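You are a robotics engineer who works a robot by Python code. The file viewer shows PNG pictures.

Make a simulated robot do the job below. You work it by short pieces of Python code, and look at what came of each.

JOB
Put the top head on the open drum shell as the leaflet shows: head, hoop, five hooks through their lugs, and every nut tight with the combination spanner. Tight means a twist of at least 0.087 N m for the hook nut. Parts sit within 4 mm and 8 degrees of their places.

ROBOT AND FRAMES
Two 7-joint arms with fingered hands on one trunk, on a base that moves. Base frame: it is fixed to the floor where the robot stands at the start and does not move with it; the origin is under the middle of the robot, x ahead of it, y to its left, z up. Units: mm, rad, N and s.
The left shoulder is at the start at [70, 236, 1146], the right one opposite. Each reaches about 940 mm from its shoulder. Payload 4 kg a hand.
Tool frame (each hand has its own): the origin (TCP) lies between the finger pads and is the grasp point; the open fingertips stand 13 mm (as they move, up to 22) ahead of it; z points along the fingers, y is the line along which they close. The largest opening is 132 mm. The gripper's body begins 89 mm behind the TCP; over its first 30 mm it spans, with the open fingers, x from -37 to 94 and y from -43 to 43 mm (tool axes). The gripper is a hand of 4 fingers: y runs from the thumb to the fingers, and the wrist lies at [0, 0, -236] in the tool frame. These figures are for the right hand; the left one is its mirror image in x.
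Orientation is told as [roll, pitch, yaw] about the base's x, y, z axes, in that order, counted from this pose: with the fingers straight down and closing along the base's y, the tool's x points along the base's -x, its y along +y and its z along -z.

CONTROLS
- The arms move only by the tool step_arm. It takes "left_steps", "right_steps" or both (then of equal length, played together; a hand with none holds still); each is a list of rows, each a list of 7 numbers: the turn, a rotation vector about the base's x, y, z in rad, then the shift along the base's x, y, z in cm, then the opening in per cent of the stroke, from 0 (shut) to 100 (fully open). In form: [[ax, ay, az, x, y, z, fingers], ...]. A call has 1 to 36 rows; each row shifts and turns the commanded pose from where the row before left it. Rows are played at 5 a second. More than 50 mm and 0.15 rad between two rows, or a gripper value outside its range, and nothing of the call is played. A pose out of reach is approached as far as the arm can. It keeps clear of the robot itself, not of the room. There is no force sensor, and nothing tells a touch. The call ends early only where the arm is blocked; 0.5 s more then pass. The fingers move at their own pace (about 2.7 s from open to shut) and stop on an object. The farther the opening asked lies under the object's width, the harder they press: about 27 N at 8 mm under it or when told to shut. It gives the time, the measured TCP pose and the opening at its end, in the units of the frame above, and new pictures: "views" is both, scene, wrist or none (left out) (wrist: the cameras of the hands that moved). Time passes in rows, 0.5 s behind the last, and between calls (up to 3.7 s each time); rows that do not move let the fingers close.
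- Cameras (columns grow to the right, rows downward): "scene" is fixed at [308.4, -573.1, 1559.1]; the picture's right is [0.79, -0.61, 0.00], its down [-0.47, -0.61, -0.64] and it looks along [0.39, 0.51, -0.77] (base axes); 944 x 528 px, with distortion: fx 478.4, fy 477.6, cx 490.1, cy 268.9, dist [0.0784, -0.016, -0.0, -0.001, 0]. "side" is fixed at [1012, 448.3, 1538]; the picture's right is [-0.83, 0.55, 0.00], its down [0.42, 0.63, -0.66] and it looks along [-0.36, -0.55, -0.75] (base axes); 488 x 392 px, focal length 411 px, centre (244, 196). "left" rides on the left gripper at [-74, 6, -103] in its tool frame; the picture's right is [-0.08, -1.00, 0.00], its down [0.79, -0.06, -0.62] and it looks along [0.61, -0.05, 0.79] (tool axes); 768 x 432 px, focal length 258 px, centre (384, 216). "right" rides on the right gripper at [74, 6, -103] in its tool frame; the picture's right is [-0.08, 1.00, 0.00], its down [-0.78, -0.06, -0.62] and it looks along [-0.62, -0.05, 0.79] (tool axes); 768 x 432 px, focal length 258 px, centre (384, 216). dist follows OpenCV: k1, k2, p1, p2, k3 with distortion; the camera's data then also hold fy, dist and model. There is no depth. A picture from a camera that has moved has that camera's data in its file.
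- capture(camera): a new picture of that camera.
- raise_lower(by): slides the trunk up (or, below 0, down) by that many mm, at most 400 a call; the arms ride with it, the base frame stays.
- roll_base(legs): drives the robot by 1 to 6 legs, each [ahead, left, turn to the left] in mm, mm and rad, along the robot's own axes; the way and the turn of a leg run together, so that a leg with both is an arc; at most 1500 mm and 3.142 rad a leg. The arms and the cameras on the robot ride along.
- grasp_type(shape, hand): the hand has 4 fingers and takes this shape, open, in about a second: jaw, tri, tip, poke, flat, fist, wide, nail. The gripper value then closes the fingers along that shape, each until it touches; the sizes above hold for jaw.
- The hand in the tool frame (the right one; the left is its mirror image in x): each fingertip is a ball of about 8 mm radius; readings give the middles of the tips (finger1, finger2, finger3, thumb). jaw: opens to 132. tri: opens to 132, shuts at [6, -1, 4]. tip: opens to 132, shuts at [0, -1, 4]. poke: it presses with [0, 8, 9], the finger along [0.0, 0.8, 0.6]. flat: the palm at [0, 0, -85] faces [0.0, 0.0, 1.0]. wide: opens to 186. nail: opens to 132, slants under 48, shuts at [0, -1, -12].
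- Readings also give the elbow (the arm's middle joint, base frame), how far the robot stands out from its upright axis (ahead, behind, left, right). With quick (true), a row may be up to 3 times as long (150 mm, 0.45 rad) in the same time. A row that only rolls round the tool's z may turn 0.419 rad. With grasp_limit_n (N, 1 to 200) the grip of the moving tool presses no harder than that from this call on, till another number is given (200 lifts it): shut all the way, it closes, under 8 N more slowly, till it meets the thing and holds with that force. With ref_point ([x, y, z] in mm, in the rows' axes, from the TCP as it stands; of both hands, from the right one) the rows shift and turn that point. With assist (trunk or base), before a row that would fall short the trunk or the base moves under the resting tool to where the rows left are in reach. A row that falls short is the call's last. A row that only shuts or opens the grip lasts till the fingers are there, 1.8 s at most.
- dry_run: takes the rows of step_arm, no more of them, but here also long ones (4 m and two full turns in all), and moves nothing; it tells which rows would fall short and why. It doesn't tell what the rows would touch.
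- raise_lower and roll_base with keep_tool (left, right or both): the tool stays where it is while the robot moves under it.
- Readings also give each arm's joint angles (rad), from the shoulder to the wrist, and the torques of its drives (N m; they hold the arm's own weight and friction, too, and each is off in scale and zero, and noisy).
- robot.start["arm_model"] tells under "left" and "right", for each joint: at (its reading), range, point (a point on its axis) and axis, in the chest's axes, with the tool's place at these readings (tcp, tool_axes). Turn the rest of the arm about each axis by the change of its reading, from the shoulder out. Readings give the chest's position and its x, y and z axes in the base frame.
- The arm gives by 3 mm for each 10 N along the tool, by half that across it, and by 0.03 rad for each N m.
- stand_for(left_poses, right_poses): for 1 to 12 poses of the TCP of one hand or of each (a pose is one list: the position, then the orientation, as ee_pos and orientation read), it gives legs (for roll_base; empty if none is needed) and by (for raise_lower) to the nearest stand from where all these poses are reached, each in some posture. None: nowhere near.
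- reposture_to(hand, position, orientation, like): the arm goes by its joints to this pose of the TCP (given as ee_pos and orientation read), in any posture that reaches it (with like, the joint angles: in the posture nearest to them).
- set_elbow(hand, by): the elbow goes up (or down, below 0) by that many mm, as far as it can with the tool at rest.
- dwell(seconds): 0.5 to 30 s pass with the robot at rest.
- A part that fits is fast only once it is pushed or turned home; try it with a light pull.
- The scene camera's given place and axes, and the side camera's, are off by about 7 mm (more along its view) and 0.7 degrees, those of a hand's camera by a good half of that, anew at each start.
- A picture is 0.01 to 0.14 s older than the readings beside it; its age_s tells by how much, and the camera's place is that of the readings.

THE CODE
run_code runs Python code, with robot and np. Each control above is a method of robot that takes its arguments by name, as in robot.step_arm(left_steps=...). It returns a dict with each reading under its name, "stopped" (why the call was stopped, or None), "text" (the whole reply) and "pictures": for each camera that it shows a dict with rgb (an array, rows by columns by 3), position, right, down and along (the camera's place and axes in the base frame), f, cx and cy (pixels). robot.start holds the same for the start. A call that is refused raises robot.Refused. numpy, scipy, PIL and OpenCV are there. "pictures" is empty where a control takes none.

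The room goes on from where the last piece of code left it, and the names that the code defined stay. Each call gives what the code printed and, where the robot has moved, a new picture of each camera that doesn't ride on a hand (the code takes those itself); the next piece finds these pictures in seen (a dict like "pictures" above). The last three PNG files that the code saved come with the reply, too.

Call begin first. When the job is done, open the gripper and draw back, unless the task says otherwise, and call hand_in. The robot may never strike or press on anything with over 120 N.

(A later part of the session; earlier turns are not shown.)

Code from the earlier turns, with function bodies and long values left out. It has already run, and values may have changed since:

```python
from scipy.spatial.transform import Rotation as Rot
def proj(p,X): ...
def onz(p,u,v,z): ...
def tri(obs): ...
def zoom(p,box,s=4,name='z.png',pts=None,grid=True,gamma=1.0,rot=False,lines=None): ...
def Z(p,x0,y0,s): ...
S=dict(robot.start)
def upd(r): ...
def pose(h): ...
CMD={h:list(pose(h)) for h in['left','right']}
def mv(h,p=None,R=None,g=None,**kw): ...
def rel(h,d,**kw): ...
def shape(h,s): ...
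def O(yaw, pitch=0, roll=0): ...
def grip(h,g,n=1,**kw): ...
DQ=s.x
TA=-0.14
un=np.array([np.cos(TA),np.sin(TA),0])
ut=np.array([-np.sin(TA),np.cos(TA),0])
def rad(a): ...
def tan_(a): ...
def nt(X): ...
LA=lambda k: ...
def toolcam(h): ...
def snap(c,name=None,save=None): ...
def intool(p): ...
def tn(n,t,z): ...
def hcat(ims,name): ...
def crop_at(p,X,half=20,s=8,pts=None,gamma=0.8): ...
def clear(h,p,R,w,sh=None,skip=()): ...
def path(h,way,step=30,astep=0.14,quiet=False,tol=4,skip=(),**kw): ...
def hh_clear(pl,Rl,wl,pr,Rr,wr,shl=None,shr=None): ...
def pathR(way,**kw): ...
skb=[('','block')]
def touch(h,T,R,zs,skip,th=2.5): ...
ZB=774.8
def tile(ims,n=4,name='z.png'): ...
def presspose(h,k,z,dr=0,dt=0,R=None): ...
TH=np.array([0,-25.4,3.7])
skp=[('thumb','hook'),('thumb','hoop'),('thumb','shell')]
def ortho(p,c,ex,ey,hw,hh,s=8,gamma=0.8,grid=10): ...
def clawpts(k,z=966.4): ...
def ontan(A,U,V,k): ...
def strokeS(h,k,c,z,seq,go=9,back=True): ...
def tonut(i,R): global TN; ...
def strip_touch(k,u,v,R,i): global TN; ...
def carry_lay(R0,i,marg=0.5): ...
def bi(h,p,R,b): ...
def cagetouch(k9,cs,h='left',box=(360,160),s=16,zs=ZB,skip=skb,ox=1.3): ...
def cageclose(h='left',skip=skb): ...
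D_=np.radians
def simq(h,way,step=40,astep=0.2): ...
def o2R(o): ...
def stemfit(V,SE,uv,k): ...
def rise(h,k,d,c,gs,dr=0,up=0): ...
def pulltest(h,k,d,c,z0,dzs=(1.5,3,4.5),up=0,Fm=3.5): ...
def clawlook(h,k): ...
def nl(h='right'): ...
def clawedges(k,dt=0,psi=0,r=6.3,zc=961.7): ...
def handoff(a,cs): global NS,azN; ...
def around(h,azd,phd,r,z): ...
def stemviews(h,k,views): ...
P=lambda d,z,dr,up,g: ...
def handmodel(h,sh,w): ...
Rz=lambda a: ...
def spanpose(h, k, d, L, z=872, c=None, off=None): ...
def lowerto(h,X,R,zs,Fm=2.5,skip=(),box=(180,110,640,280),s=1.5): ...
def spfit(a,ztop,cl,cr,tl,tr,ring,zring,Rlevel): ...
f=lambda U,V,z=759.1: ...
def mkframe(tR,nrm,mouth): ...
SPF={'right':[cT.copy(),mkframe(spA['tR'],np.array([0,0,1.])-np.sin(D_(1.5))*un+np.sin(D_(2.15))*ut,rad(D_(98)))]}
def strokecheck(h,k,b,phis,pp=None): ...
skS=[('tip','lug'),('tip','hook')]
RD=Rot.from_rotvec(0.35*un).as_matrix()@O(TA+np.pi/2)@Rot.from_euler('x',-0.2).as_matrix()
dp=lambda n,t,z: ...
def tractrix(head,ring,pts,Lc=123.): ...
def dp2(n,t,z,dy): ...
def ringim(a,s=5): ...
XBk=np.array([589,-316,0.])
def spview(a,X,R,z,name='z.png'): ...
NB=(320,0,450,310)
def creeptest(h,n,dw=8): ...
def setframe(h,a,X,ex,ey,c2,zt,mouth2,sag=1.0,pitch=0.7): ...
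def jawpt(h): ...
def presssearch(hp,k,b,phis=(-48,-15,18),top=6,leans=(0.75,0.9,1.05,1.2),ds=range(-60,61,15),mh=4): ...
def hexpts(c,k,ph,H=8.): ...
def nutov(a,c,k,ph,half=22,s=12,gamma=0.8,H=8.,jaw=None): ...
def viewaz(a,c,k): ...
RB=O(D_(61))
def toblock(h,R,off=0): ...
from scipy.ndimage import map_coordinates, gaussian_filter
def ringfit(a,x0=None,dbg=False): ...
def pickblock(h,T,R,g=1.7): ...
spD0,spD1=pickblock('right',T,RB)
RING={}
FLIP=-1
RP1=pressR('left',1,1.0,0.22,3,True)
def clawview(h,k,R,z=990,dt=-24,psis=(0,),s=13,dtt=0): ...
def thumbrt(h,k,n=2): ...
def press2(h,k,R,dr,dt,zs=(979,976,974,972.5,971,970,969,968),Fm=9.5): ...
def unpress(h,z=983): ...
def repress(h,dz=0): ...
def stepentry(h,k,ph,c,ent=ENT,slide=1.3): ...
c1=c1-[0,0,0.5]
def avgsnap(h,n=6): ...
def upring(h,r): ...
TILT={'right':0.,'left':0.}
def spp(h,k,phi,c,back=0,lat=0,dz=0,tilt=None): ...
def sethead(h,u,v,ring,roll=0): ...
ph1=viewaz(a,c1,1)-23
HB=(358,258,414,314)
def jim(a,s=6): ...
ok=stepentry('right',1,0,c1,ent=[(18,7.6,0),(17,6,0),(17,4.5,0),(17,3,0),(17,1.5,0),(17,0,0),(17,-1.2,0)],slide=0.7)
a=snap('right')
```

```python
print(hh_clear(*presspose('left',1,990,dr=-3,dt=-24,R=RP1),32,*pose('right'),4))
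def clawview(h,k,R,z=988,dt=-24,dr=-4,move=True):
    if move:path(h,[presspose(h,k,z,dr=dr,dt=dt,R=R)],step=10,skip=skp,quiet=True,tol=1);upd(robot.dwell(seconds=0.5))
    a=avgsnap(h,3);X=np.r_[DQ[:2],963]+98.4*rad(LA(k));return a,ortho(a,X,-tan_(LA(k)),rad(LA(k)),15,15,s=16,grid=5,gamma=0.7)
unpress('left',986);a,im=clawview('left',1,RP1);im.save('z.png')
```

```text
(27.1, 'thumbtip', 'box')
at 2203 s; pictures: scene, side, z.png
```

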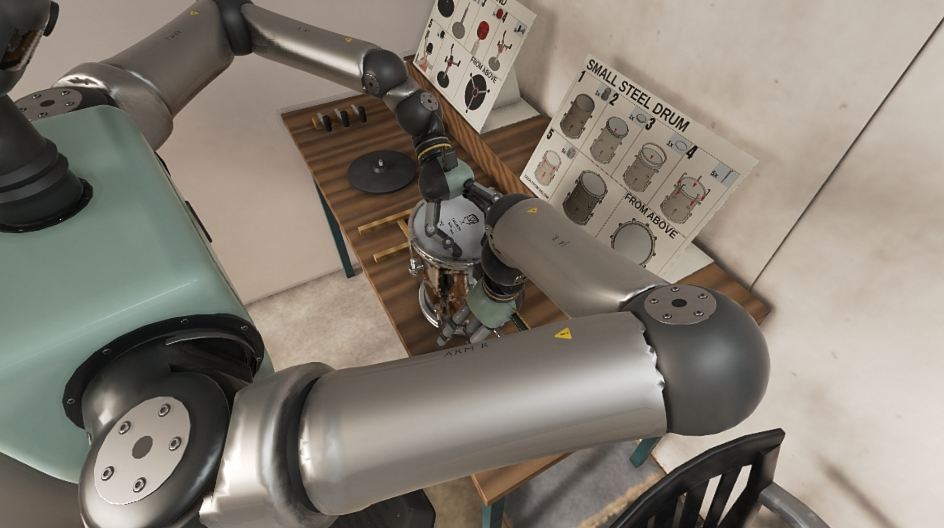

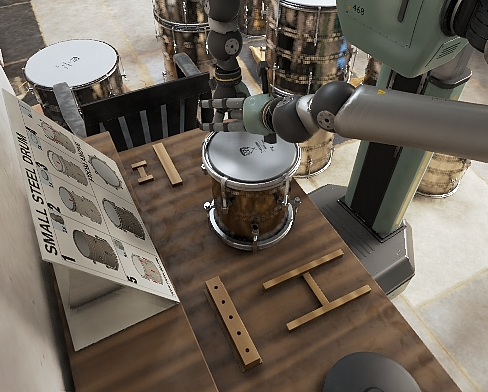

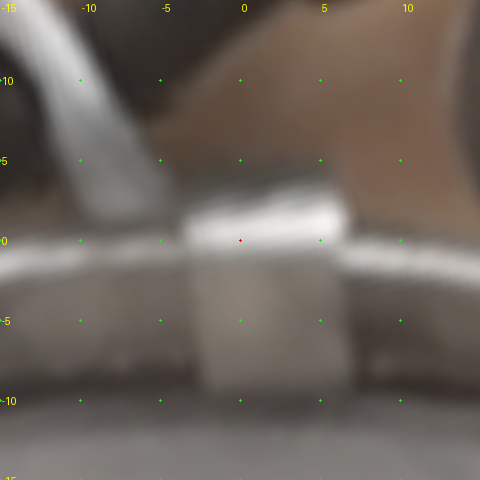

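```python
cur=[x.copy() for x in SPF['right']];rcur=RING['right'].copy()
sethead('right',386.3,287.8,ringfit(spD1)[0]);c_,F_=SPF['right'];cam=toolcam('right')
pix=[(608,262),(612,290),(630,318),(660,333),(692,300),(703,255),(725,222),(765,212),(805,210),(845,218),(872,262),(858,315),(875,346),(910,330),(950,298),(978,245),(972,205)]
HM=np.array([F_.T@(onz(cam,360+(X-520)/10-.5,262+Y/10-.5,c_[2]-2)-c_) for X,Y in pix]);print(np.round(HM[:,:2],1).tolist())
SPF['right']=cur;RING['right']=rcur
HN=np.array([[0,1],[-.3,1],[-.7,.7],[-1,0],[0,1],[0,1],[.8,.6],[1,.3],[1,0],[1,-.4],[0,1],[0,1],[-1,0],[-.7,-.7],[-.4,-1],[0,-1],[.4,-1]],float);HN/=np.linalg.norm(HN,axis=1)[:,None]
def headfit(a,ring=None):
    h=a['hand'];cam=toolcam(h);c,F=SPF[h];c=c.copy()
    if ring is not None:c[0]+=ring[0]-RING[h][0]
    I=gaussian_filter(np.sqrt(a['rgb'][235:340,335:440].astype(float)),(0.5,0.5,0));m=np.array([1,-FLIP,1]);P=(HM*m)@F.T;N=(np.c_[HN,np.zeros(len(HN))]*m)@F.T
    uv0=proj(cam,c+P);n2=proj(cam,c+P+0.5*N)-uv0;t2=proj(cam,c+P+0.5*np.cross(N,F[:,2]))-uv0;n2=np.c_[-t2[:,1],t2[:,0]];n2/=np.linalg.norm(n2,axis=1)[:,None]
    def samp(uv):return np.stack([map_coordinates(I[...,k_],[uv[:,1]-235,uv[:,0]-335],order=1,mode='nearest') for k_ in range(3)],1)
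    best=(-1,)
    for dy in np.arange(-2.4,2.5,0.2):
        for dz in np.arange(-4.5,4.6,0.3):
            uv=proj(cam,c+[0,dy,dz]+P);s=np.minimum(np.linalg.norm(samp(uv+n2)-samp(uv-n2),axis=1),2.0).sum()-0.12*(dy*dy)-0.04*dz*dz
            if s>best[0]:best=(s,dy,dz)
    return c+[0,best[1],best[2]],round(best[0],1)
def headov(a,c,s=7):
    h=a['hand'];q=intool(a);m=np.array([1,-FLIP,1]);return zoom(q,HB,s,None,gamma=0.85,grid=False,pts=c+(HM*m)@SPF[h][1].T)
path('left',[presspose('left',1,986,dr=-2.3,dt=-2.5,R=RP1)],step=10,skip=skp,quiet=True,tol=1);press2('left',1,RP1,-2.3,-2.5)
path('right',[spp('right',1,17,c1,back=16)],step=4,skip=skS,quiet=True);a=snap('right');r=ringfit(a,RING['right'])[0];hc,q=headfit(a,r);print(r,SPF['right'][0],hc,q)
ims=[headov(a,hc)]
path('right',[spp('right',1,-40,c1,back=16,dz=-2)],step=20,astep=0.14,skip=skS,quiet=True);a=snap('right');r=ringfit(a,RING['right'])[0];hc,q=headfit(a,r);print(r,hc,q);ims.append(headov(a,hc));ims.append(nutov(a,c1,1,-43,half=28,s=7));hcat(ims,'z.png')
```

```text
head [-61.3  -3.4  -3.3]
[[-1.9, 10.9], [-4.7, 10.2], [-7.4, 8.7], [-8.6, 6.6], [-4.8, 5.2], [-0.2, 5.3], [3.3, 4.5], [4.7, 2.3], [5.3, -0.0], [5.0, -2.5], [1.0, -5.0], [-4.4, -5.3], [-7.4, -7.0], [-5.4, -8.8], [-1.6, -10.6], [3.9, -11.0], [7.6, -9.8]]
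hover [ 98.3  -2.8 982.1]
979 [0.3 1.7 1.1] [ 98.1  -1.7 979.1]
976 [-2.   5.1  4.3] [ 98.1  -1.1 977.3]
974 [-2.3  3.9  6.4] [ 98.7  -1.1 976.8]
972.5 [-1.6  3.8  8.4] [ 99.5  -1.3 976.9]
971 [-2.1  3.5 10.4] [ 99.2  -1.5 976.9]
[62.436  2.808 -7.5  ] [-55.699  -3.11   -1.449] [-60.264  -4.51    2.751] 27.2
[60.167  1.58  -7.5  ] [-62.533  -3.31   -1.449] 26.8
at 2210 s; pictures: scene, side, z.png
```

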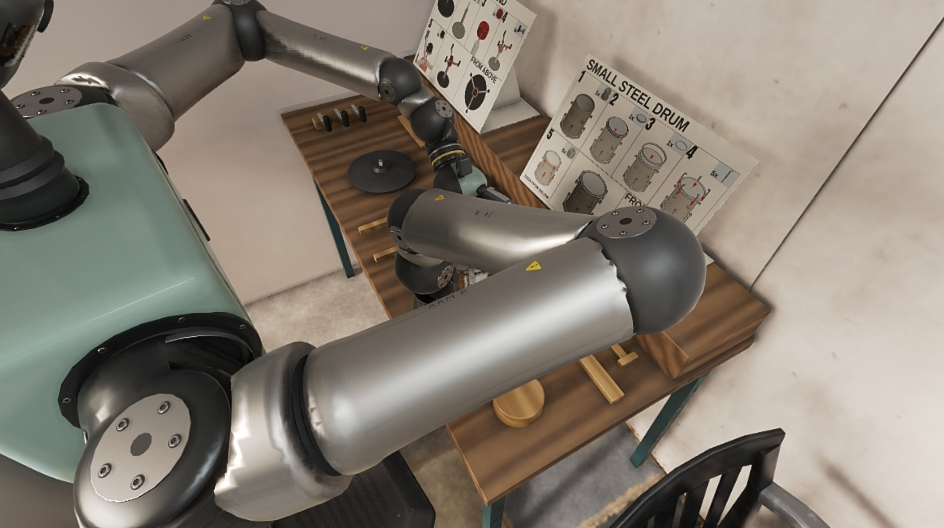

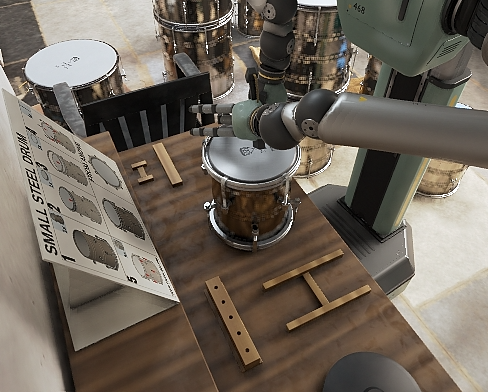

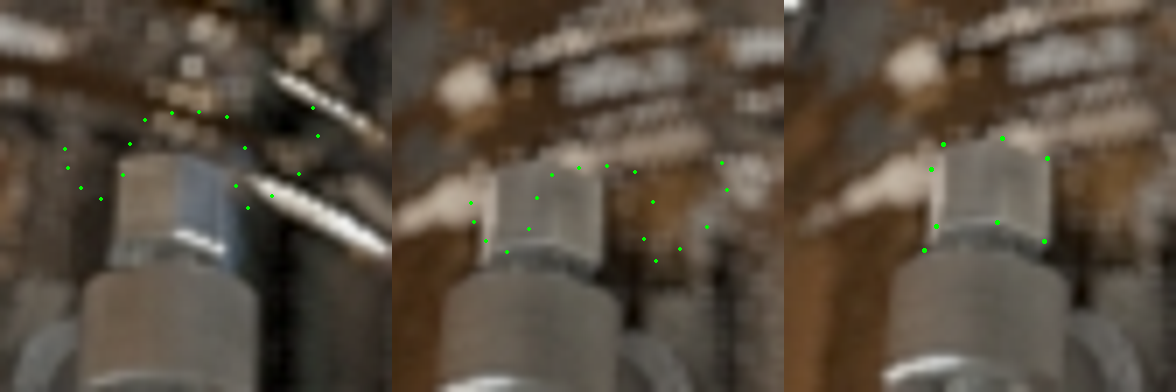

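```python
a=snap('right',save='r.png');print(S['right_grip_width'],S['right_fingertips'])
```

```text
0.2 [[23.9, 77.4, 4.5], [0.3, 3.8, -11.7], [-23.2, 77.7, 4.7], [0.3, -9.5, -12.5]]
at 2210 s; pictures: r.png
```

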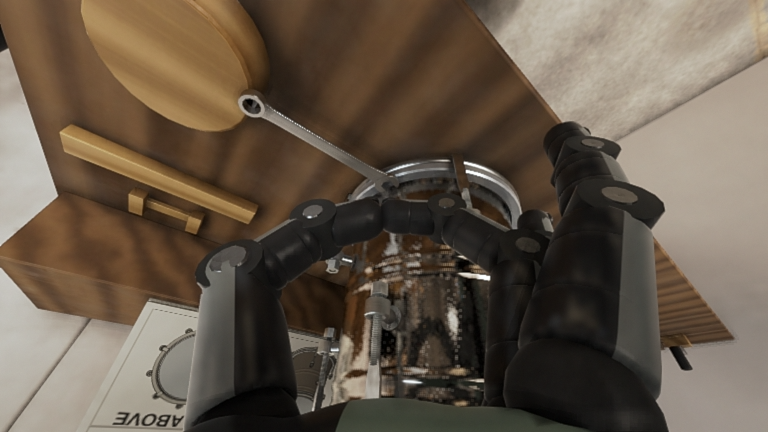

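```python
unpress('left',990)
path('right',[spp('right',1,-30,c1,back=50,dz=5)],step=15,skip=skS,quiet=True)
for lim in(200,5):
    for g in(4,3,2.3,1.7,1):
        grip('right',12,2,grasp_limit_n=lim);grip('right',g,5,grasp_limit_n=lim);w1=S['right_grip_width'];s1=S['right_fingertips'][0][1];upd(robot.dwell(seconds=3));print(lim,g,round(g*1.32,1),'->',w1,s1,S['right_grip_width'],S['right_fingertips'])
grip('right',30,3);a=snap('right',save='r.png')
```

```text
200 4 5.3 -> 5.3 102.8 5.3 [[23.1, 103.1, -12.6], [-0.5, 9.6, -11.4], [-23.4, 103.5, -12.0], [0.1, -11.5, -13.2]]
200 3 4.0 -> 3.7 103.1 3.7 [[23.1, 103.1, -12.6], [0.2, 10.1, -11.5], [-23.3, 101.8, -9.7], [0.0, -10.8, -11.4]]
200 2.3 3.0 -> 3.6 102.7 3.6 [[22.6, 102.7, -12.2], [0.0, 8.7, -10.2], [-22.8, 101.8, -11.2], [0.3, -11.5, -12.8]]
200 1.7 2.2 -> 0.0 84.8 0.0 [[23.4, 77.7, 4.2], [-0.6, 3.8, -12.1], [-23.1, 77.3, 4.0], [0.0, -6.8, -14.0]]
200 1 1.3 -> 0.0 85.7 0.0 [[23.4, 77.7, 3.7], [-0.4, 4.0, -11.6], [-23.5, 77.9, 3.8], [0.1, -7.0, -14.4]]
5 4 5.3 -> 5.4 102.2 5.4 [[22.9, 102.2, -12.1], [0.1, 9.4, -11.4], [-23.5, 102.1, -12.5], [0.6, -12.1, -14.0]]
5 3 4.0 -> 3.8 101.1 3.8 [[23.1, 101.1, -11.5], [-0.3, 10.0, -11.6], [-23.5, 102.1, -12.5], [0.2, -12.3, -12.5]]
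5 2.3 3.0 -> 3.6 101.1 3.6 [[23.1, 101.1, -11.5], [-0.6, 10.0, -10.6], [-23.1, 98.1, -7.2], [0.3, -11.7, -11.8]]
5 1.7 2.2 -> 0.1 88.9 0.1 [[22.4, 82.3, 2.4], [-0.4, 4.9, -10.0], [-23.1, 81.6, 0.4], [0.4, -9.6, -12.7]]
5 1 1.3 -> 0.0 88.1 0.0 [[23.5, 90.2, -2.2], [0.2, 5.0, -11.2], [-22.9, 81.8, 2.1], [0.0, -9.1, -12.4]]
at 2275 s; pictures: scene, side, r.png
```

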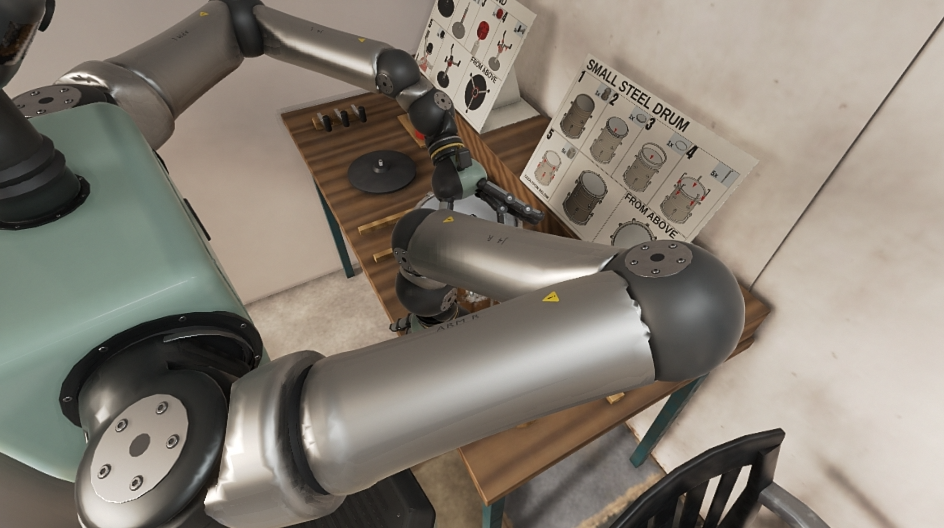

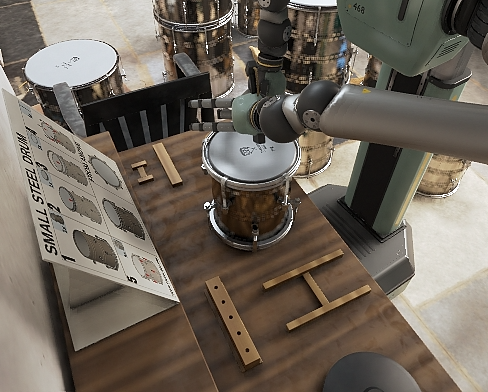

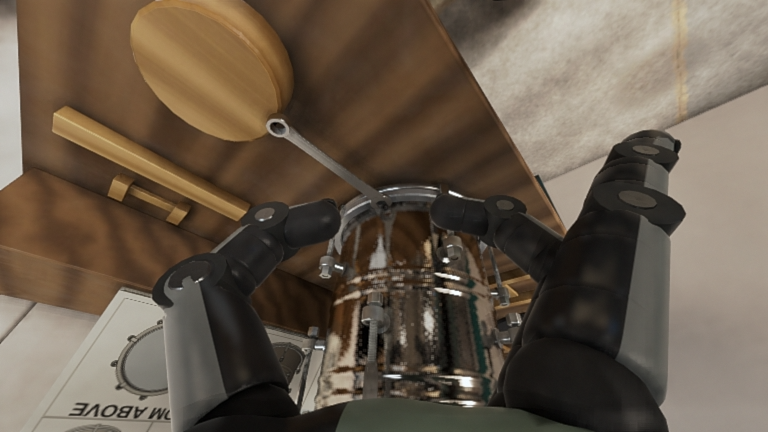

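```python
f1=a
wr=[(tn(600,-205,880),O(D_(65))),(tn(640,-215,850),Rot.from_rotvec(0.15*un).as_matrix()@O(TA+np.pi/2))];print(simq('right',wr));pathR(wr,step=15,astep=0.1);upd(robot.dwell(seconds=0.5));f2=snap('right',save='r.png')
hcat([zoom(f1,(250,105,410,225),4,None,gamma=0.6),zoom(f2,(320,90,460,260),4,None,gamma=0.6)],'z.png')
```

```text
((0.14, 4, 0), (73, 'hook1', 24), array([ 1.92,  0.77, -2.16,  2.1 , -1.01,  0.08, -0.16]))
hand-hand (56.9, 'thumbtip', 'box')
right p=[ 603.6 -301.7  850.4] o=[-0.002 -0.148  1.428] w=39.2 err=[-0.1  0.5  0.4] aerr=[-0.002 -0.002 -0.003] q=[ 1.92  0.78 -2.13  2.12 -1.03  0.06 -0.14]
at 2279 s; pictures: scene, side, r.png, z.png
```

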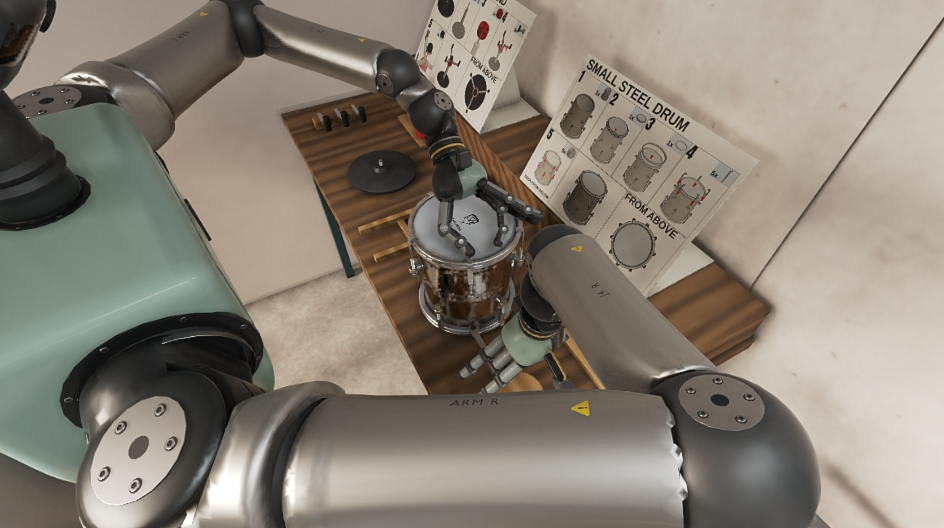

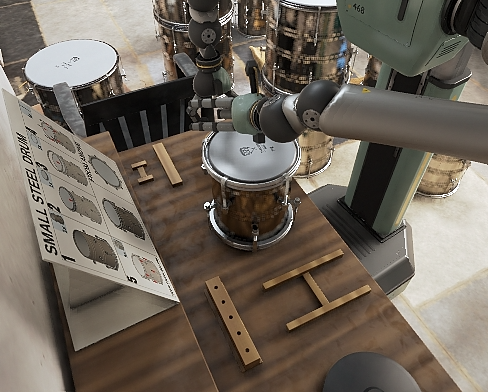

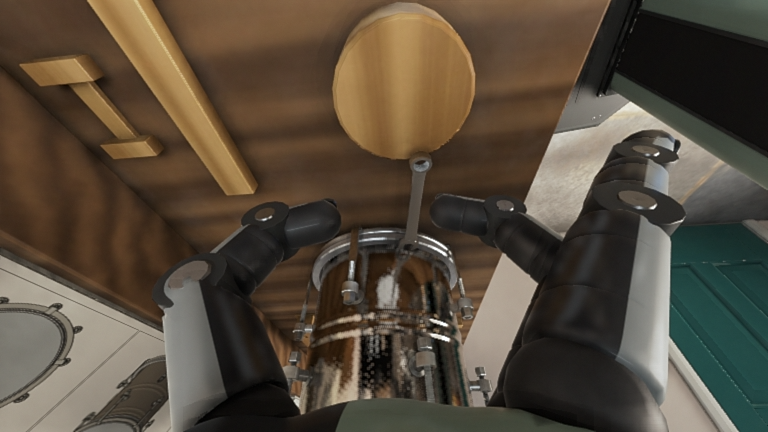

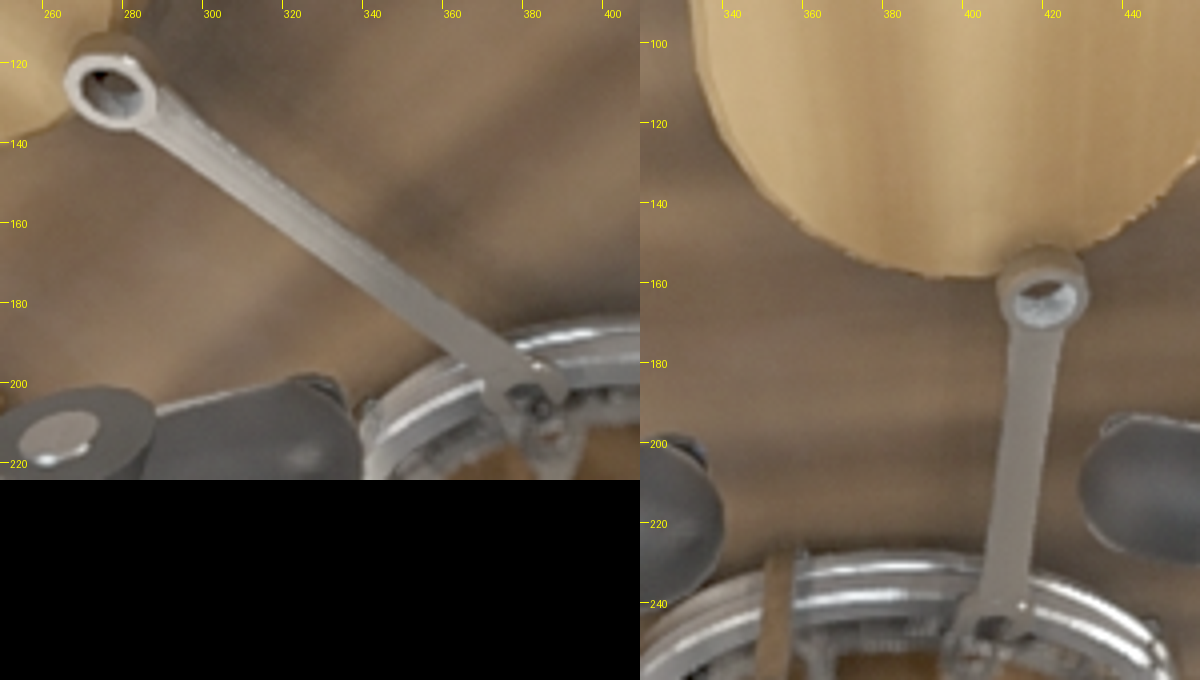

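```python
A1=Z(f1,250,105,4);A2=Z(f2,320,90,4)
Rg,e=tri([A1(111,91),A2(1043-640,297)]);print(nt(Rg),e)
Hd,e=tri([A1(530,398),A2(995-640,625)]);print(nt(Hd),e,np.linalg.norm(Rg-Hd),np.linalg.norm((Hd-DQ[:3] if len(DQ)>2 else Hd)[:2]),np.linalg.norm(Rg[:2]-XBk[:2]))
axS=(Rg-Hd)/np.linalg.norm(Rg-Hd);print('slope',np.degrees(np.arcsin(axS[2])),'az',np.degrees(np.arctan2(axS[1],axS[0])))
def axR(ax_,extra=0):
    x=ax_;y=np.cross([0,0,-1.],x);y/=np.linalg.norm(y);z=np.cross(x,y);return np.c_[x,y,z]@Rot.from_euler('y',extra).as_matrix()
for L in(58,65,72,80):
  for ext in(0,-0.15,-0.3,0.15,0.3):
    R=axR(axS,ext);X=Hd+L*axS;print(L,ext,np.round(R[:,2]@ut,2),clear('right',X+R[:,2]*5,R,21,sh='nail'))
```

```text
[ 615.562 -184.329  781.174] [array([-0.2, -0.8]), array([-0.3,  0.7])]
[624.133 -60.493 765.255] [array([-0.1, -0.8]), array([-0.2,  0.7])] 125.14927094882697 96.17182531433549 47.85820319316548
slope 7.307870936980739 az -101.98062055281038
58 0 -0.13 (-31.5, 'box', 'shell')
58 -0.15 0.02 (-22.6, 'box', 'hook1')
58 -0.3 0.17 (-9.2, 'box', 'hook1')
58 0.15 -0.27 (-49.6, 'box', 'shell')
58 0.3 -0.41 (-64.8, 'box', 'shell')
65 0 -0.13 (-25.0, 'box', 'shell')
65 -0.15 0.02 (-23.3, 'box', 'hook1')
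65 -0.3 0.17 (-2.4, 'box', 'hook1')
65 0.15 -0.27 (-43.3, 'box', 'shell')
65 0.3 -0.41 (-59.0, 'box', 'shell')
72 0 -0.13 (-18.3, 'box', 'shell')
72 -0.15 0.02 (-17.4, 'box', 'hook1')
72 -0.3 0.17 (4.5, 'box', 'hook1')
72 0.15 -0.27 (-38.3, 'body', 'hook1')
72 0.3 -0.41 (-52.9, 'box', 'shell')
80 0 -0.13 (-22.1, 'box', 'hook1')
80 -0.15 0.02 (-9.8, 'box', 'hook1')
80 -0.3 0.17 (12.4, 'box', 'hook1')
80 0.15 -0.27 (-31.4, 'body', 'hook1')
80 0.3 -0.41 (-45.8, 'box', 'shell')
at 2279 s; pictures: none, as the robot has not moved
```

```python
pathR([(tn(640,-235,860),None)],step=15)
shape('right','tip');grip('right',24,4,grasp_limit_n=200)
skdb=[('thumb','block')]
wr=[dp(620,-200,830),dp(615.8,-185,800)];print(simq('right',wr),clear('right',*dp(615.8,-185,786),32,skip=skdb),clear('right',*dp(622,-268,786),32,skip=skdb))
pathR(wr,step=12,skip=skdb);upd(robot.dwell(seconds=0.5));a=snap('right');print(nt(a['tp']+a['tR']@TH))
ortho(a,tn(615.6,-184.3,781.2),un,ut,30,25,s=10).save('y.png')
X=dp(615.8,-185,0)[0];zo=X[2]
a,z=lowerto('right',X,RD,[zo+v for v in(796,793,791,789.5,788,786.5,785)],Fm=2.5,skip=skdb,box=(290,150,410,260),s=3);print(z-zo)
```

```text
hand-hand (95.9, 'fintip', 'box')
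right p=[ 600.8 -322.   859.4] o=[-0.002 -0.148  1.428] w=39.2 err=[-0.1  0.  -0.6] aerr=[-0.002 -0.002 -0.003] q=[ 1.95  0.84 -2.14  2.14 -1.05  0.08 -0.18]
((0.41, 4, 0), (94, 'block', 24), array([ 1.71,  0.86, -2.08,  2.05, -0.89,  0.19, -0.31])) (27.5, 'fintip', 'block') (22.4, 'fintip', 'block')
hand-hand (92.4, 'thumbtip', 'box')
right p=[ 558.3 -268.8  809.1] o=[ 0.195 -0.345  1.429] w=30.9 err=[-1.3 -0.1  1. ] aerr=[-0.006 -0.004 -0.003] q=[ 1.75  0.85 -2.14  2.07 -0.85  0.18 -0.28]
[ 615.436 -185.502  801.001]
804.1466603849964 [-0. -0. -0.] [ 0.2 -1.8  1.5] 30.9
801.1466603849964 [ 0.6  2.8 -2.2] [-0.3 -1.   0.4] 30.9
799.1466603849964 [-0.   0.2  1.2] [-1.2 -0.8  0.7] 30.6
797.6466603849964 [0.8 3.3 0.2] [ 0.2 -0.   1.8] 30.6
796.1466603849964 [0.4 3.4 4. ] [ 0.6 -0.   2.9] 30.8
788.0
at 2289 s; pictures: scene, side, y.png, z.png
```

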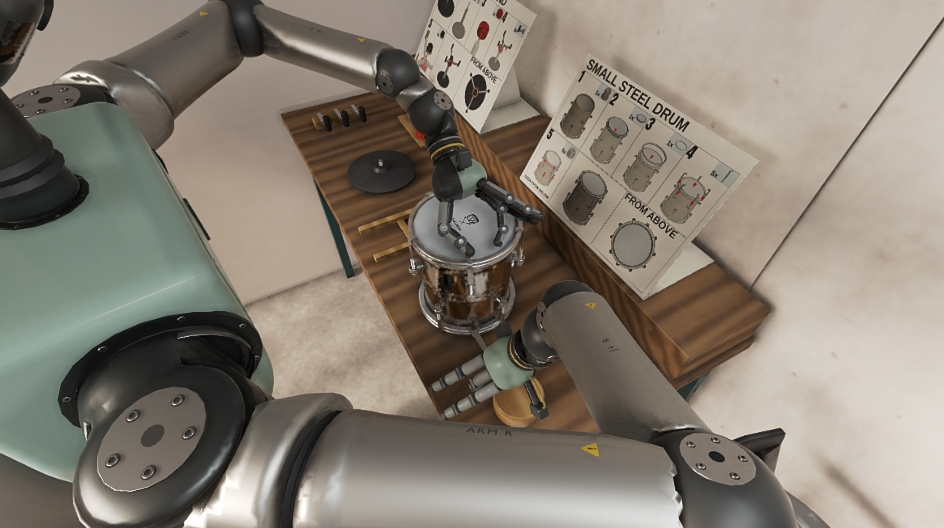

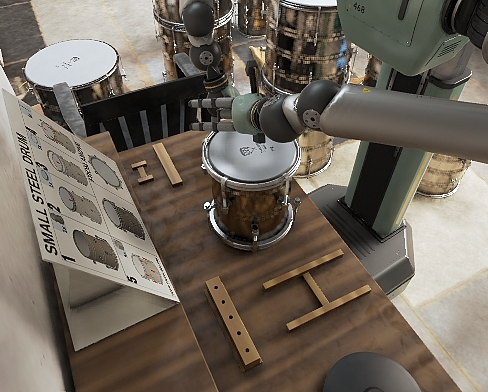

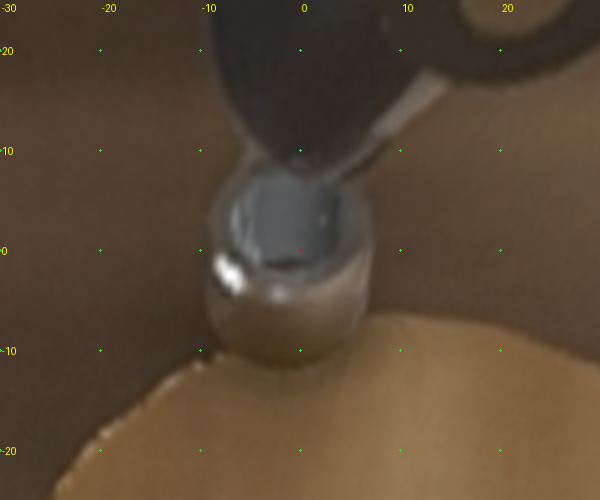

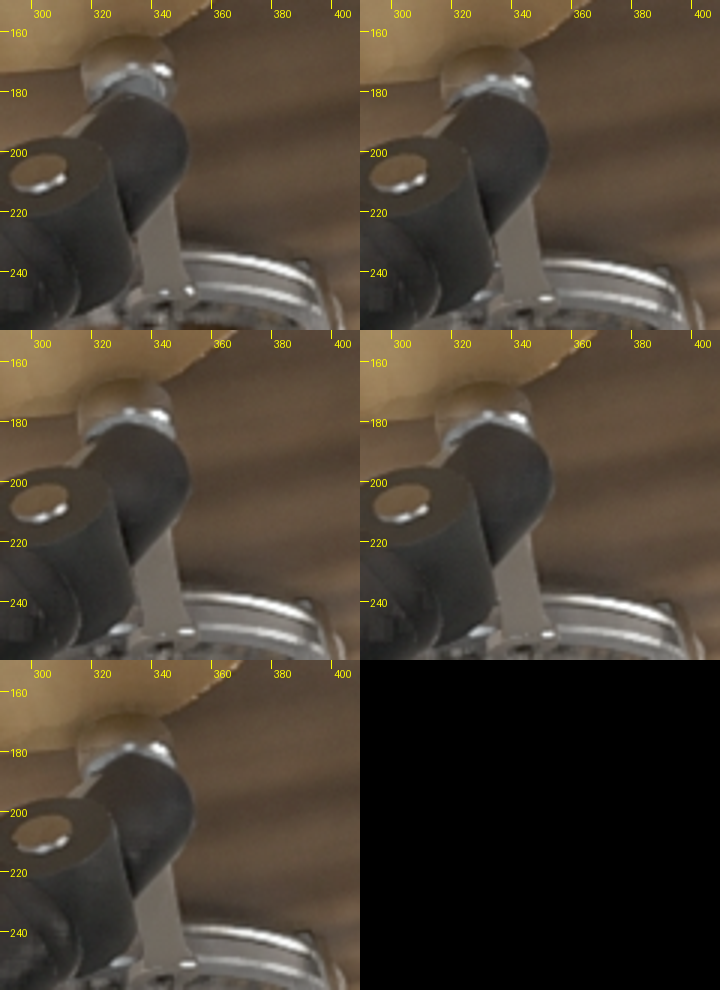

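```python
ims=[]
for X in((616,-191,787.5),(616.5,-199,787),(617,-210,786.5),(619,-235,786.5),(621,-266,787)):
    path('right',[dp(*X)],step=3,skip=skdb,tol=2,quiet=True);a=snap('right');ims.append(zoom(a,(280,140,420,290),2.5,None,gamma=0.7));print(np.round(a['tp']-CMD['right'][0],1))
    if a['tp'][2]-CMD['right'][0][2]<1.0:print('lost?');break
tile(ims,3)
```

```text
[0.8 0.6 3.7]
[1.3 1.2 4.4]
[1.7 2.  5. ]
[ 2.1 -0.4  5.2]
[0.5 1.5 3.9]
at 2297 s; pictures: scene, side, z.png
```

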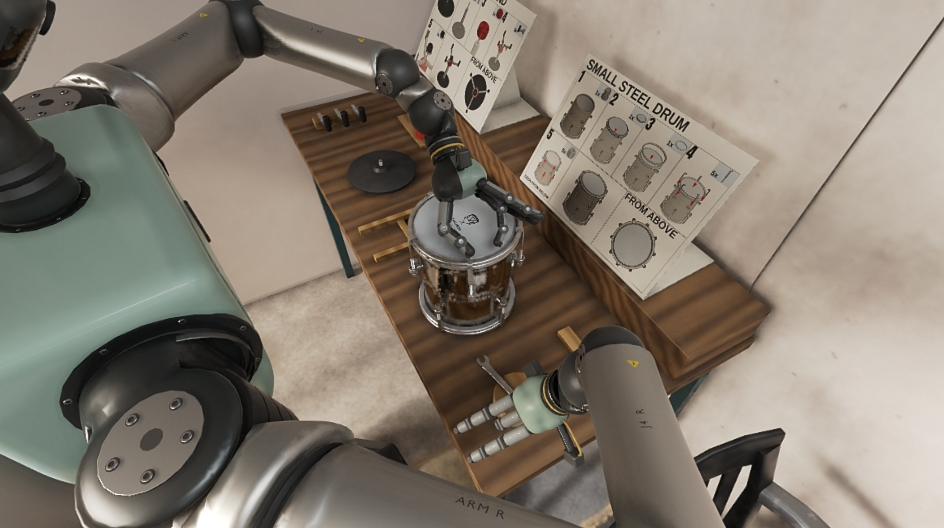

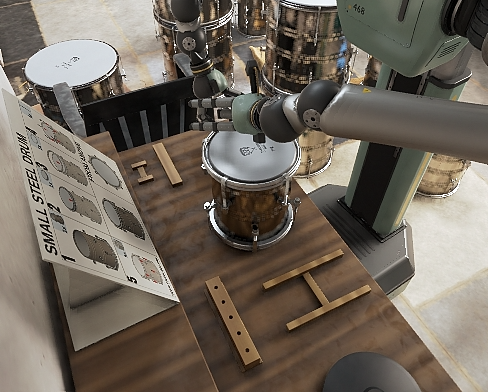

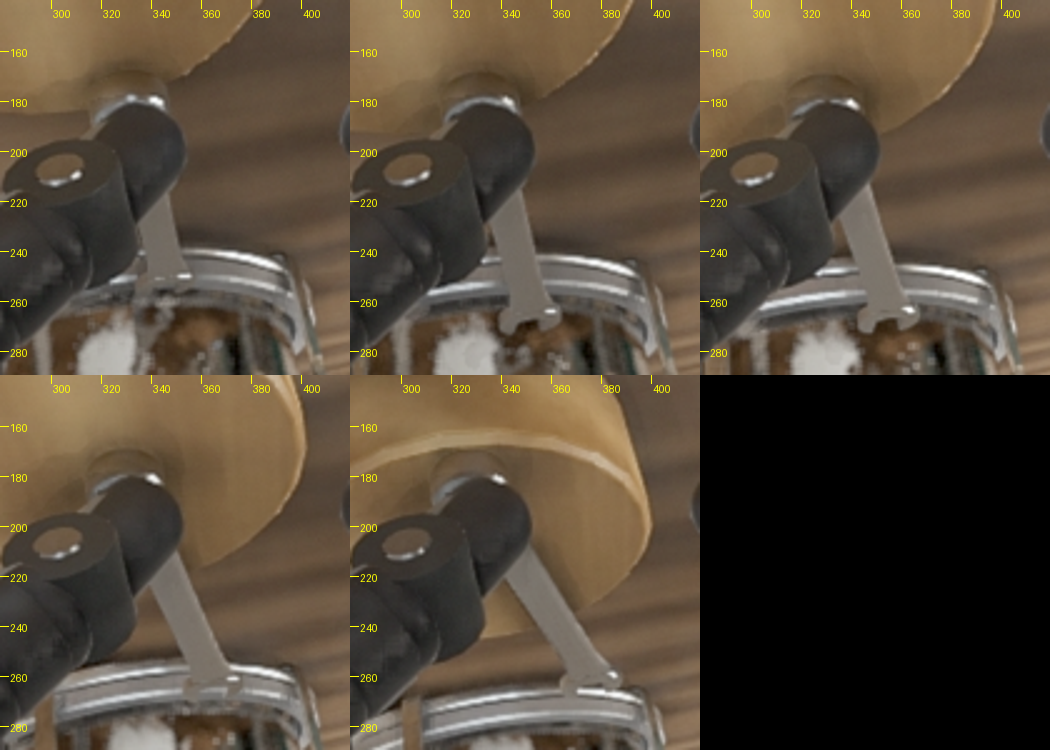

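```python
path('right',[dp(634,-267,787)],step=3,skip=skdb,tol=2,quiet=True);a=snap('right')
ortho(a,tn(627,-211,778),un,ut,70,80,s=5).save('z.png')
```

```text
at 2299 s; pictures: scene, side, z.png
```

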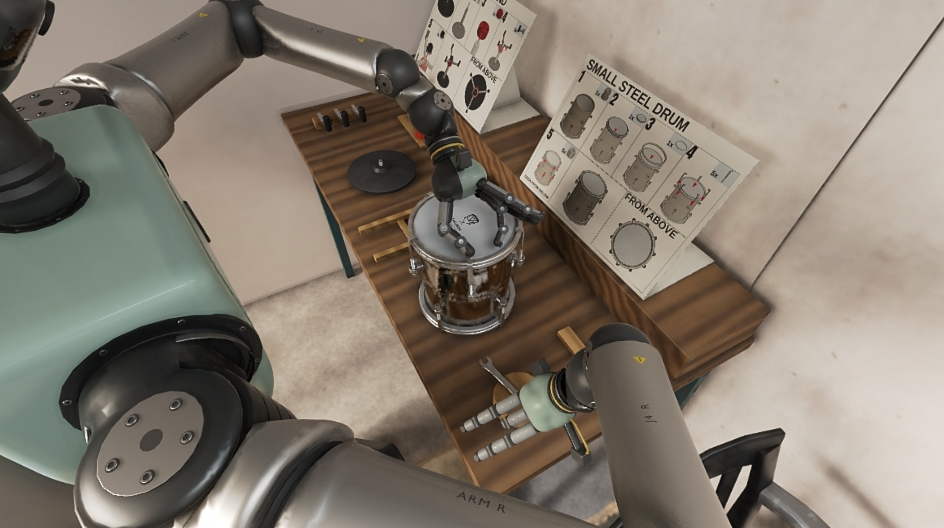

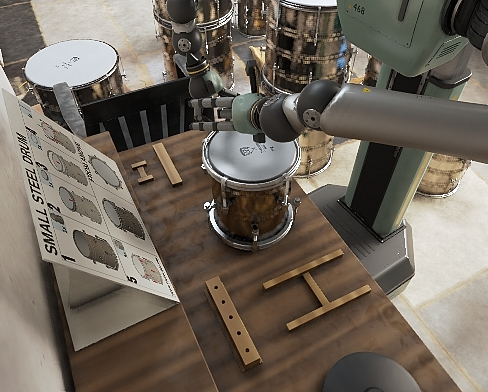

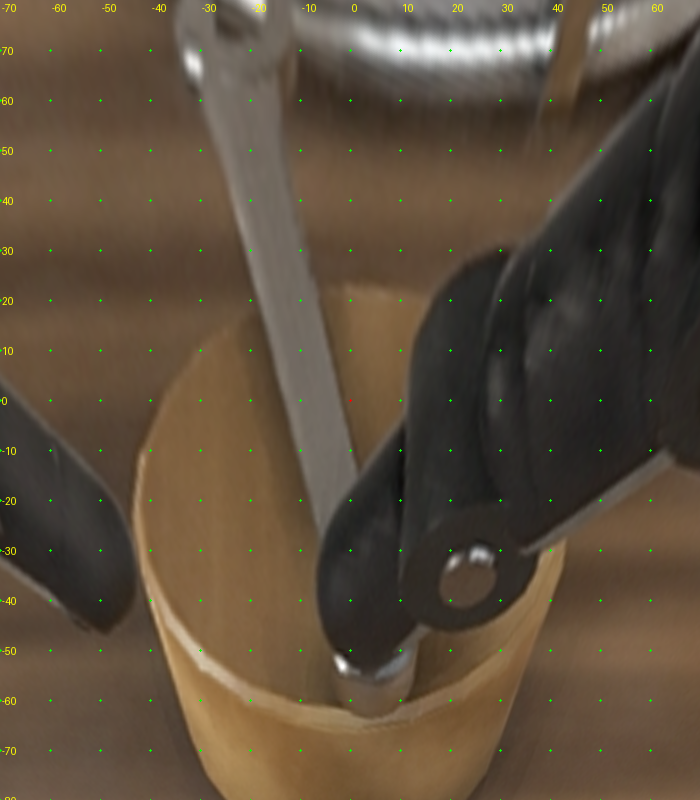

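```python
path('right',[dp(633,-267,793),dp(633,-267,800),dp(633,-262,830)],step=3,skip=skdb,tol=2,quiet=True)
RB2=O(TA+D_(103));T=tn(617,-203,0)
pathR([(tn(625,-240,850),RB2)],step=15,astep=0.1)
shape('right','nail');grip('right',16,4,grasp_limit_n=200)
pathR([(T+[0,0,795],RB2)],step=12,skip=skb);upd(robot.dwell(seconds=0.5));a=snap('right');ex,ey=spview(a,T,RB2,778.6)
```

```text
hand-hand (91.8, 'thumbtip', 'box')
right p=[ 585.4 -323.6  848.1] o=[-0.004  0.003  1.658] w=30.2 err=[ 0.   1.3 -1.9] aerr=[-0.003 -0.004  0.   ] q=[ 1.91  0.73 -2.11  2.15 -1.18  0.04 -0.3 ]
hand-hand (66.1, 'thumbtip', 'box')
right p=[ 581.2 -286.4  795.4] o=[-0.002  0.004  1.658] w=20.9 err=[-1.4  0.7  0.4] aerr=[-0.004 -0.002  0.   ] q=[ 1.78  0.6  -2.13  2.08 -1.1  -0.06 -0.24]
tp rel [ -0.5  -2.  796. ]
at 2311 s; pictures: scene, side, z.png
```

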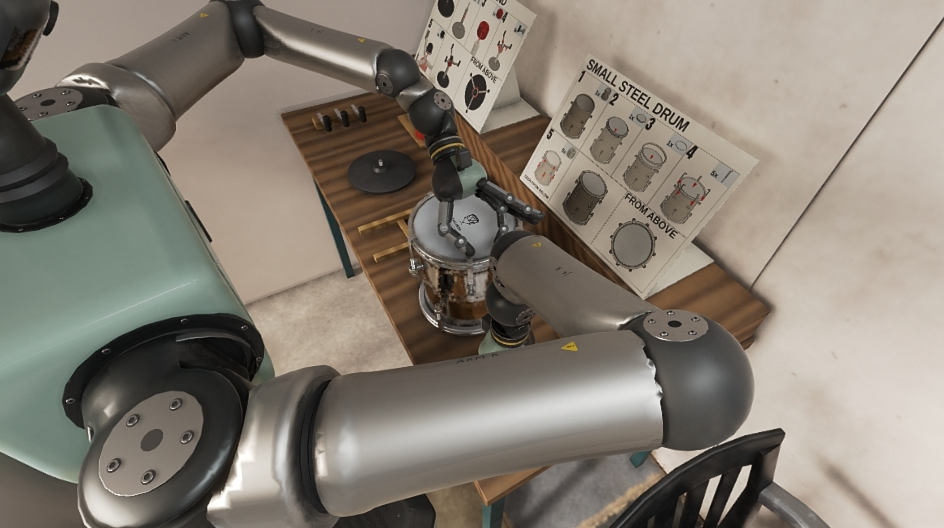

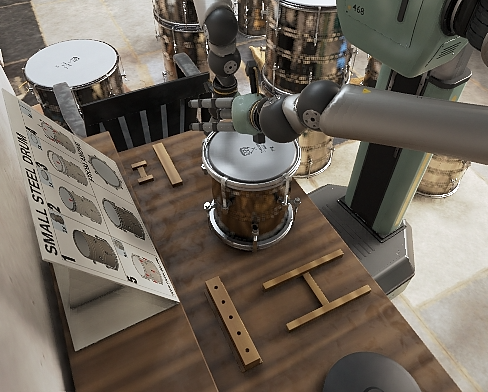

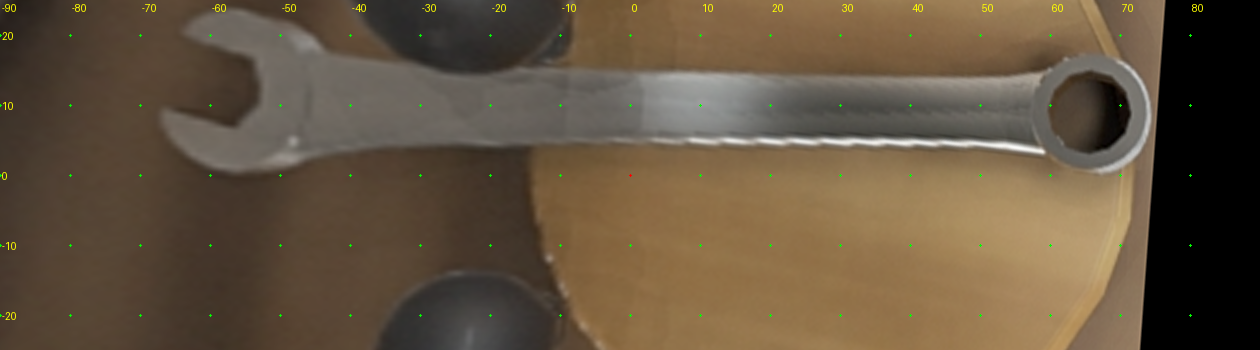

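```python
T=T+(9.7-1.2+1.5)*ey+0.3*ex;RB2=Rz(D_(-0.6))@RB2
a=touch('right',T,RB2,ZB+np.array([8,2,0,-1.5,-2.5,-3.5]),skb,2.2);spD0=a
ims=[zoom(a,NB,2.2,None,gamma=0.7)];rel('right',[0,0,0.8],quiet=True,skip=skb)
grip('right',3,6,grasp_limit_n=8);a=snap('right');print(S['right_grip_width'],S['right_fingertips']);ims.append(zoom(a,NB,2.2,None,gamma=0.7))
rel('right',[0,0,7],step=2,quiet=True,skip=skb);mv('right',XBk+[0,0,781],RB,step=5,astep=0.06,quiet=True,skip=skb,tol=2);upd(robot.dwell(seconds=2));a=snap('right');print(S['right_grip_width'],S['right_fingertips']);ims.append(zoom(a,NB,2.2,None,gamma=0.7))
creeptest('right',4,dw=6);ims.append(zoom(snap('right'),NB,2.2,None,gamma=0.7));tile(ims,4,'y.png');print(S['right_fingertips'])
```

```text
782.8 [  0.1  -0.4 783. ] [-0. -0. -0.]
776.8 [ -0.4  -0.2 776.7] [-0.  -1.5  1.4]
774.8 [ -0.1   0.6 775.1] [-0.1 -1.2  0.7]
773.3 [  0.2   0.3 773.6] [ 0.2 -0.6  2.8]
5.5 [[23.0, 80.7, 3.0], [-0.3, 8.8, -10.7], [-23.0, 81.3, 3.1], [0.2, -13.8, -13.2]]
5.1 [[22.5, 87.4, -1.1], [0.2, 9.6, -11.9], [-22.9, 87.0, -1.2], [-0.2, -14.1, -12.3]]
2334.8 5.1 [[0.2, 9.6, -11.9], [-0.2, -14.1, -12.3]]
2347.5 4.0 [[-0.5, 9.1, -11.1], [-0.8, -12.7, -12.6]]
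2360.3 4.1 [[-0.5, 9.1, -11.1], [0.1, -12.2, -11.9]]
2373.1 4.1 [[-0.5, 9.1, -11.1], [0.1, -12.2, -11.9]]
[[22.8, 102.0, -11.8], [-0.5, 9.1, -11.1], [-22.8, 100.9, -11.5], [0.1, -12.2, -11.9]]
at 2373 s; pictures: scene, side, z.png, y.png
```

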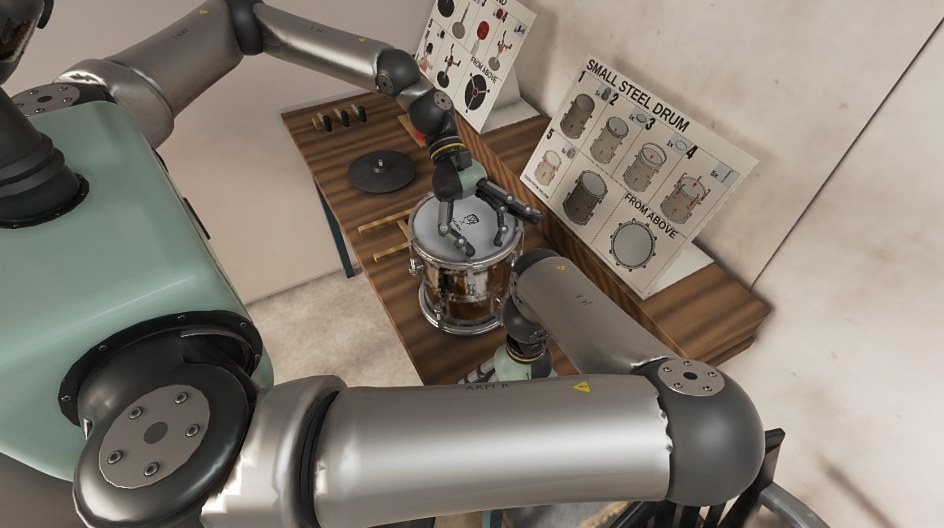

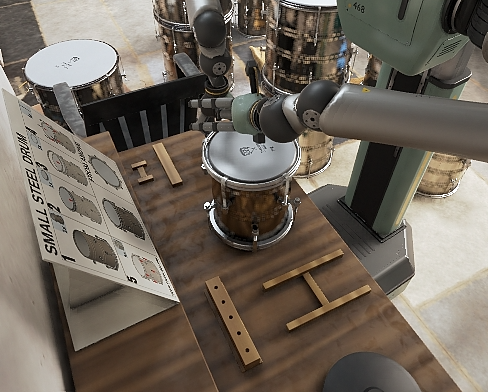

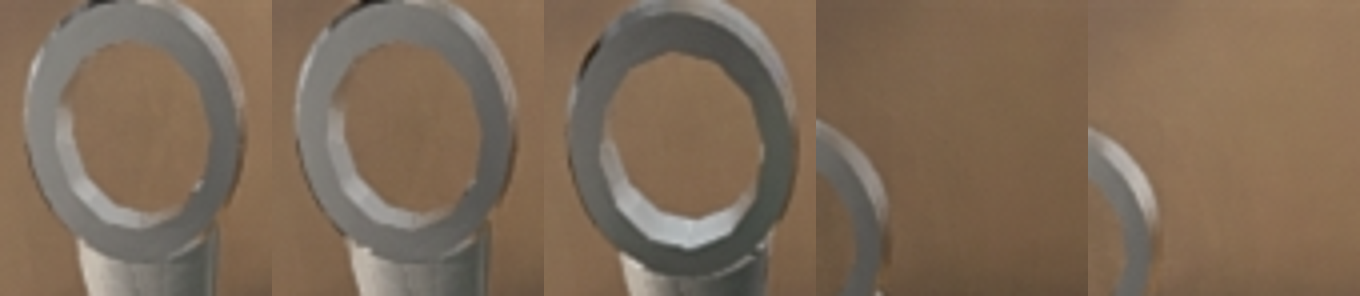

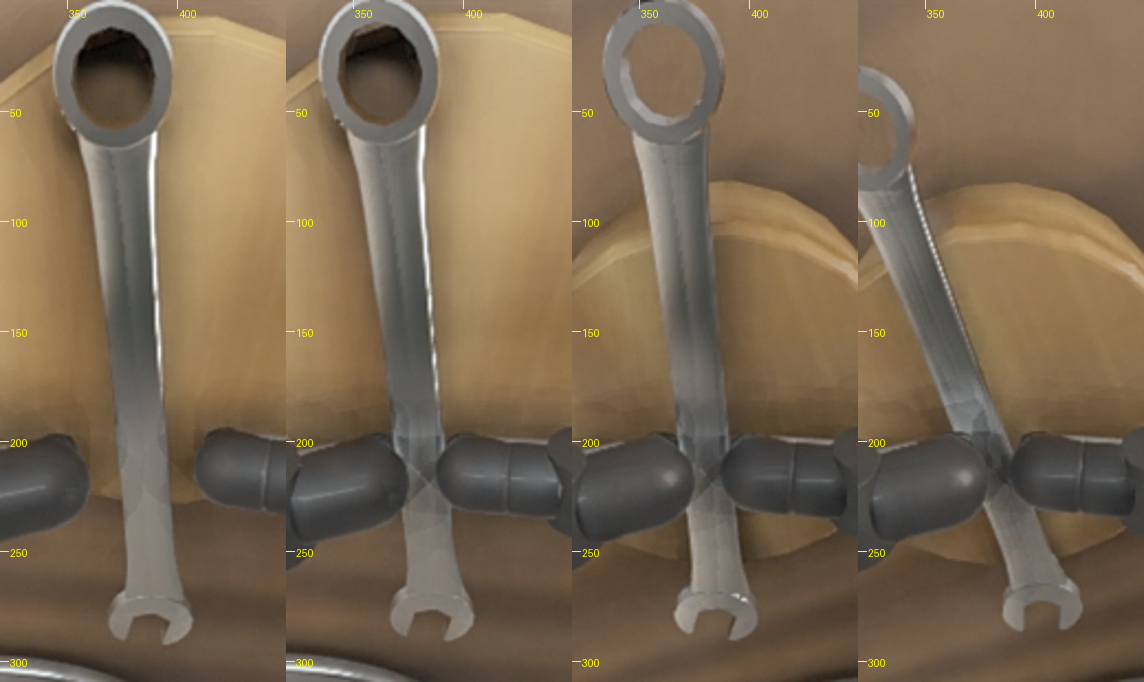

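```python
path('right',[(XBk+[0,0,774],RB)],step=2,skip=skb,tol=2,quiet=True);grip('right',8,2,grasp_limit_n=5);grip('right',24,2)
path('right',[(XBk+[0,0,795],RB)],step=4,skip=skb,tol=2,quiet=True)
for g in(2.1,2.0,1.9):
    grip('right',12,2,grasp_limit_n=6);grip('right',g,5,grasp_limit_n=6);upd(robot.dwell(seconds=3));print(g,S['right_grip_width'],S['right_fingertips'])
grip('right',17,3);a=snap('right');ex,ey=spview(a,XBk,RB,778.3)
```

```text
2.1 2.5 [[23.1, 102.1, -11.5], [-0.3, 9.5, -10.7], [-22.7, 103.2, -11.6], [-0.4, -10.8, -12.0]]
2.0 2.5 [[22.6, 102.6, -11.7], [-0.6, 8.5, -11.0], [-22.2, 100.9, -10.5], [0.4, -10.7, -12.2]]
1.9 0.0 [[23.3, 77.8, 3.8], [0.0, 5.3, -10.1], [-22.8, 77.0, 4.3], [-0.2, -8.2, -12.9]]
tp rel [  0.1  -1.2 795.1]
at 2398 s; pictures: scene, side, z.png
```

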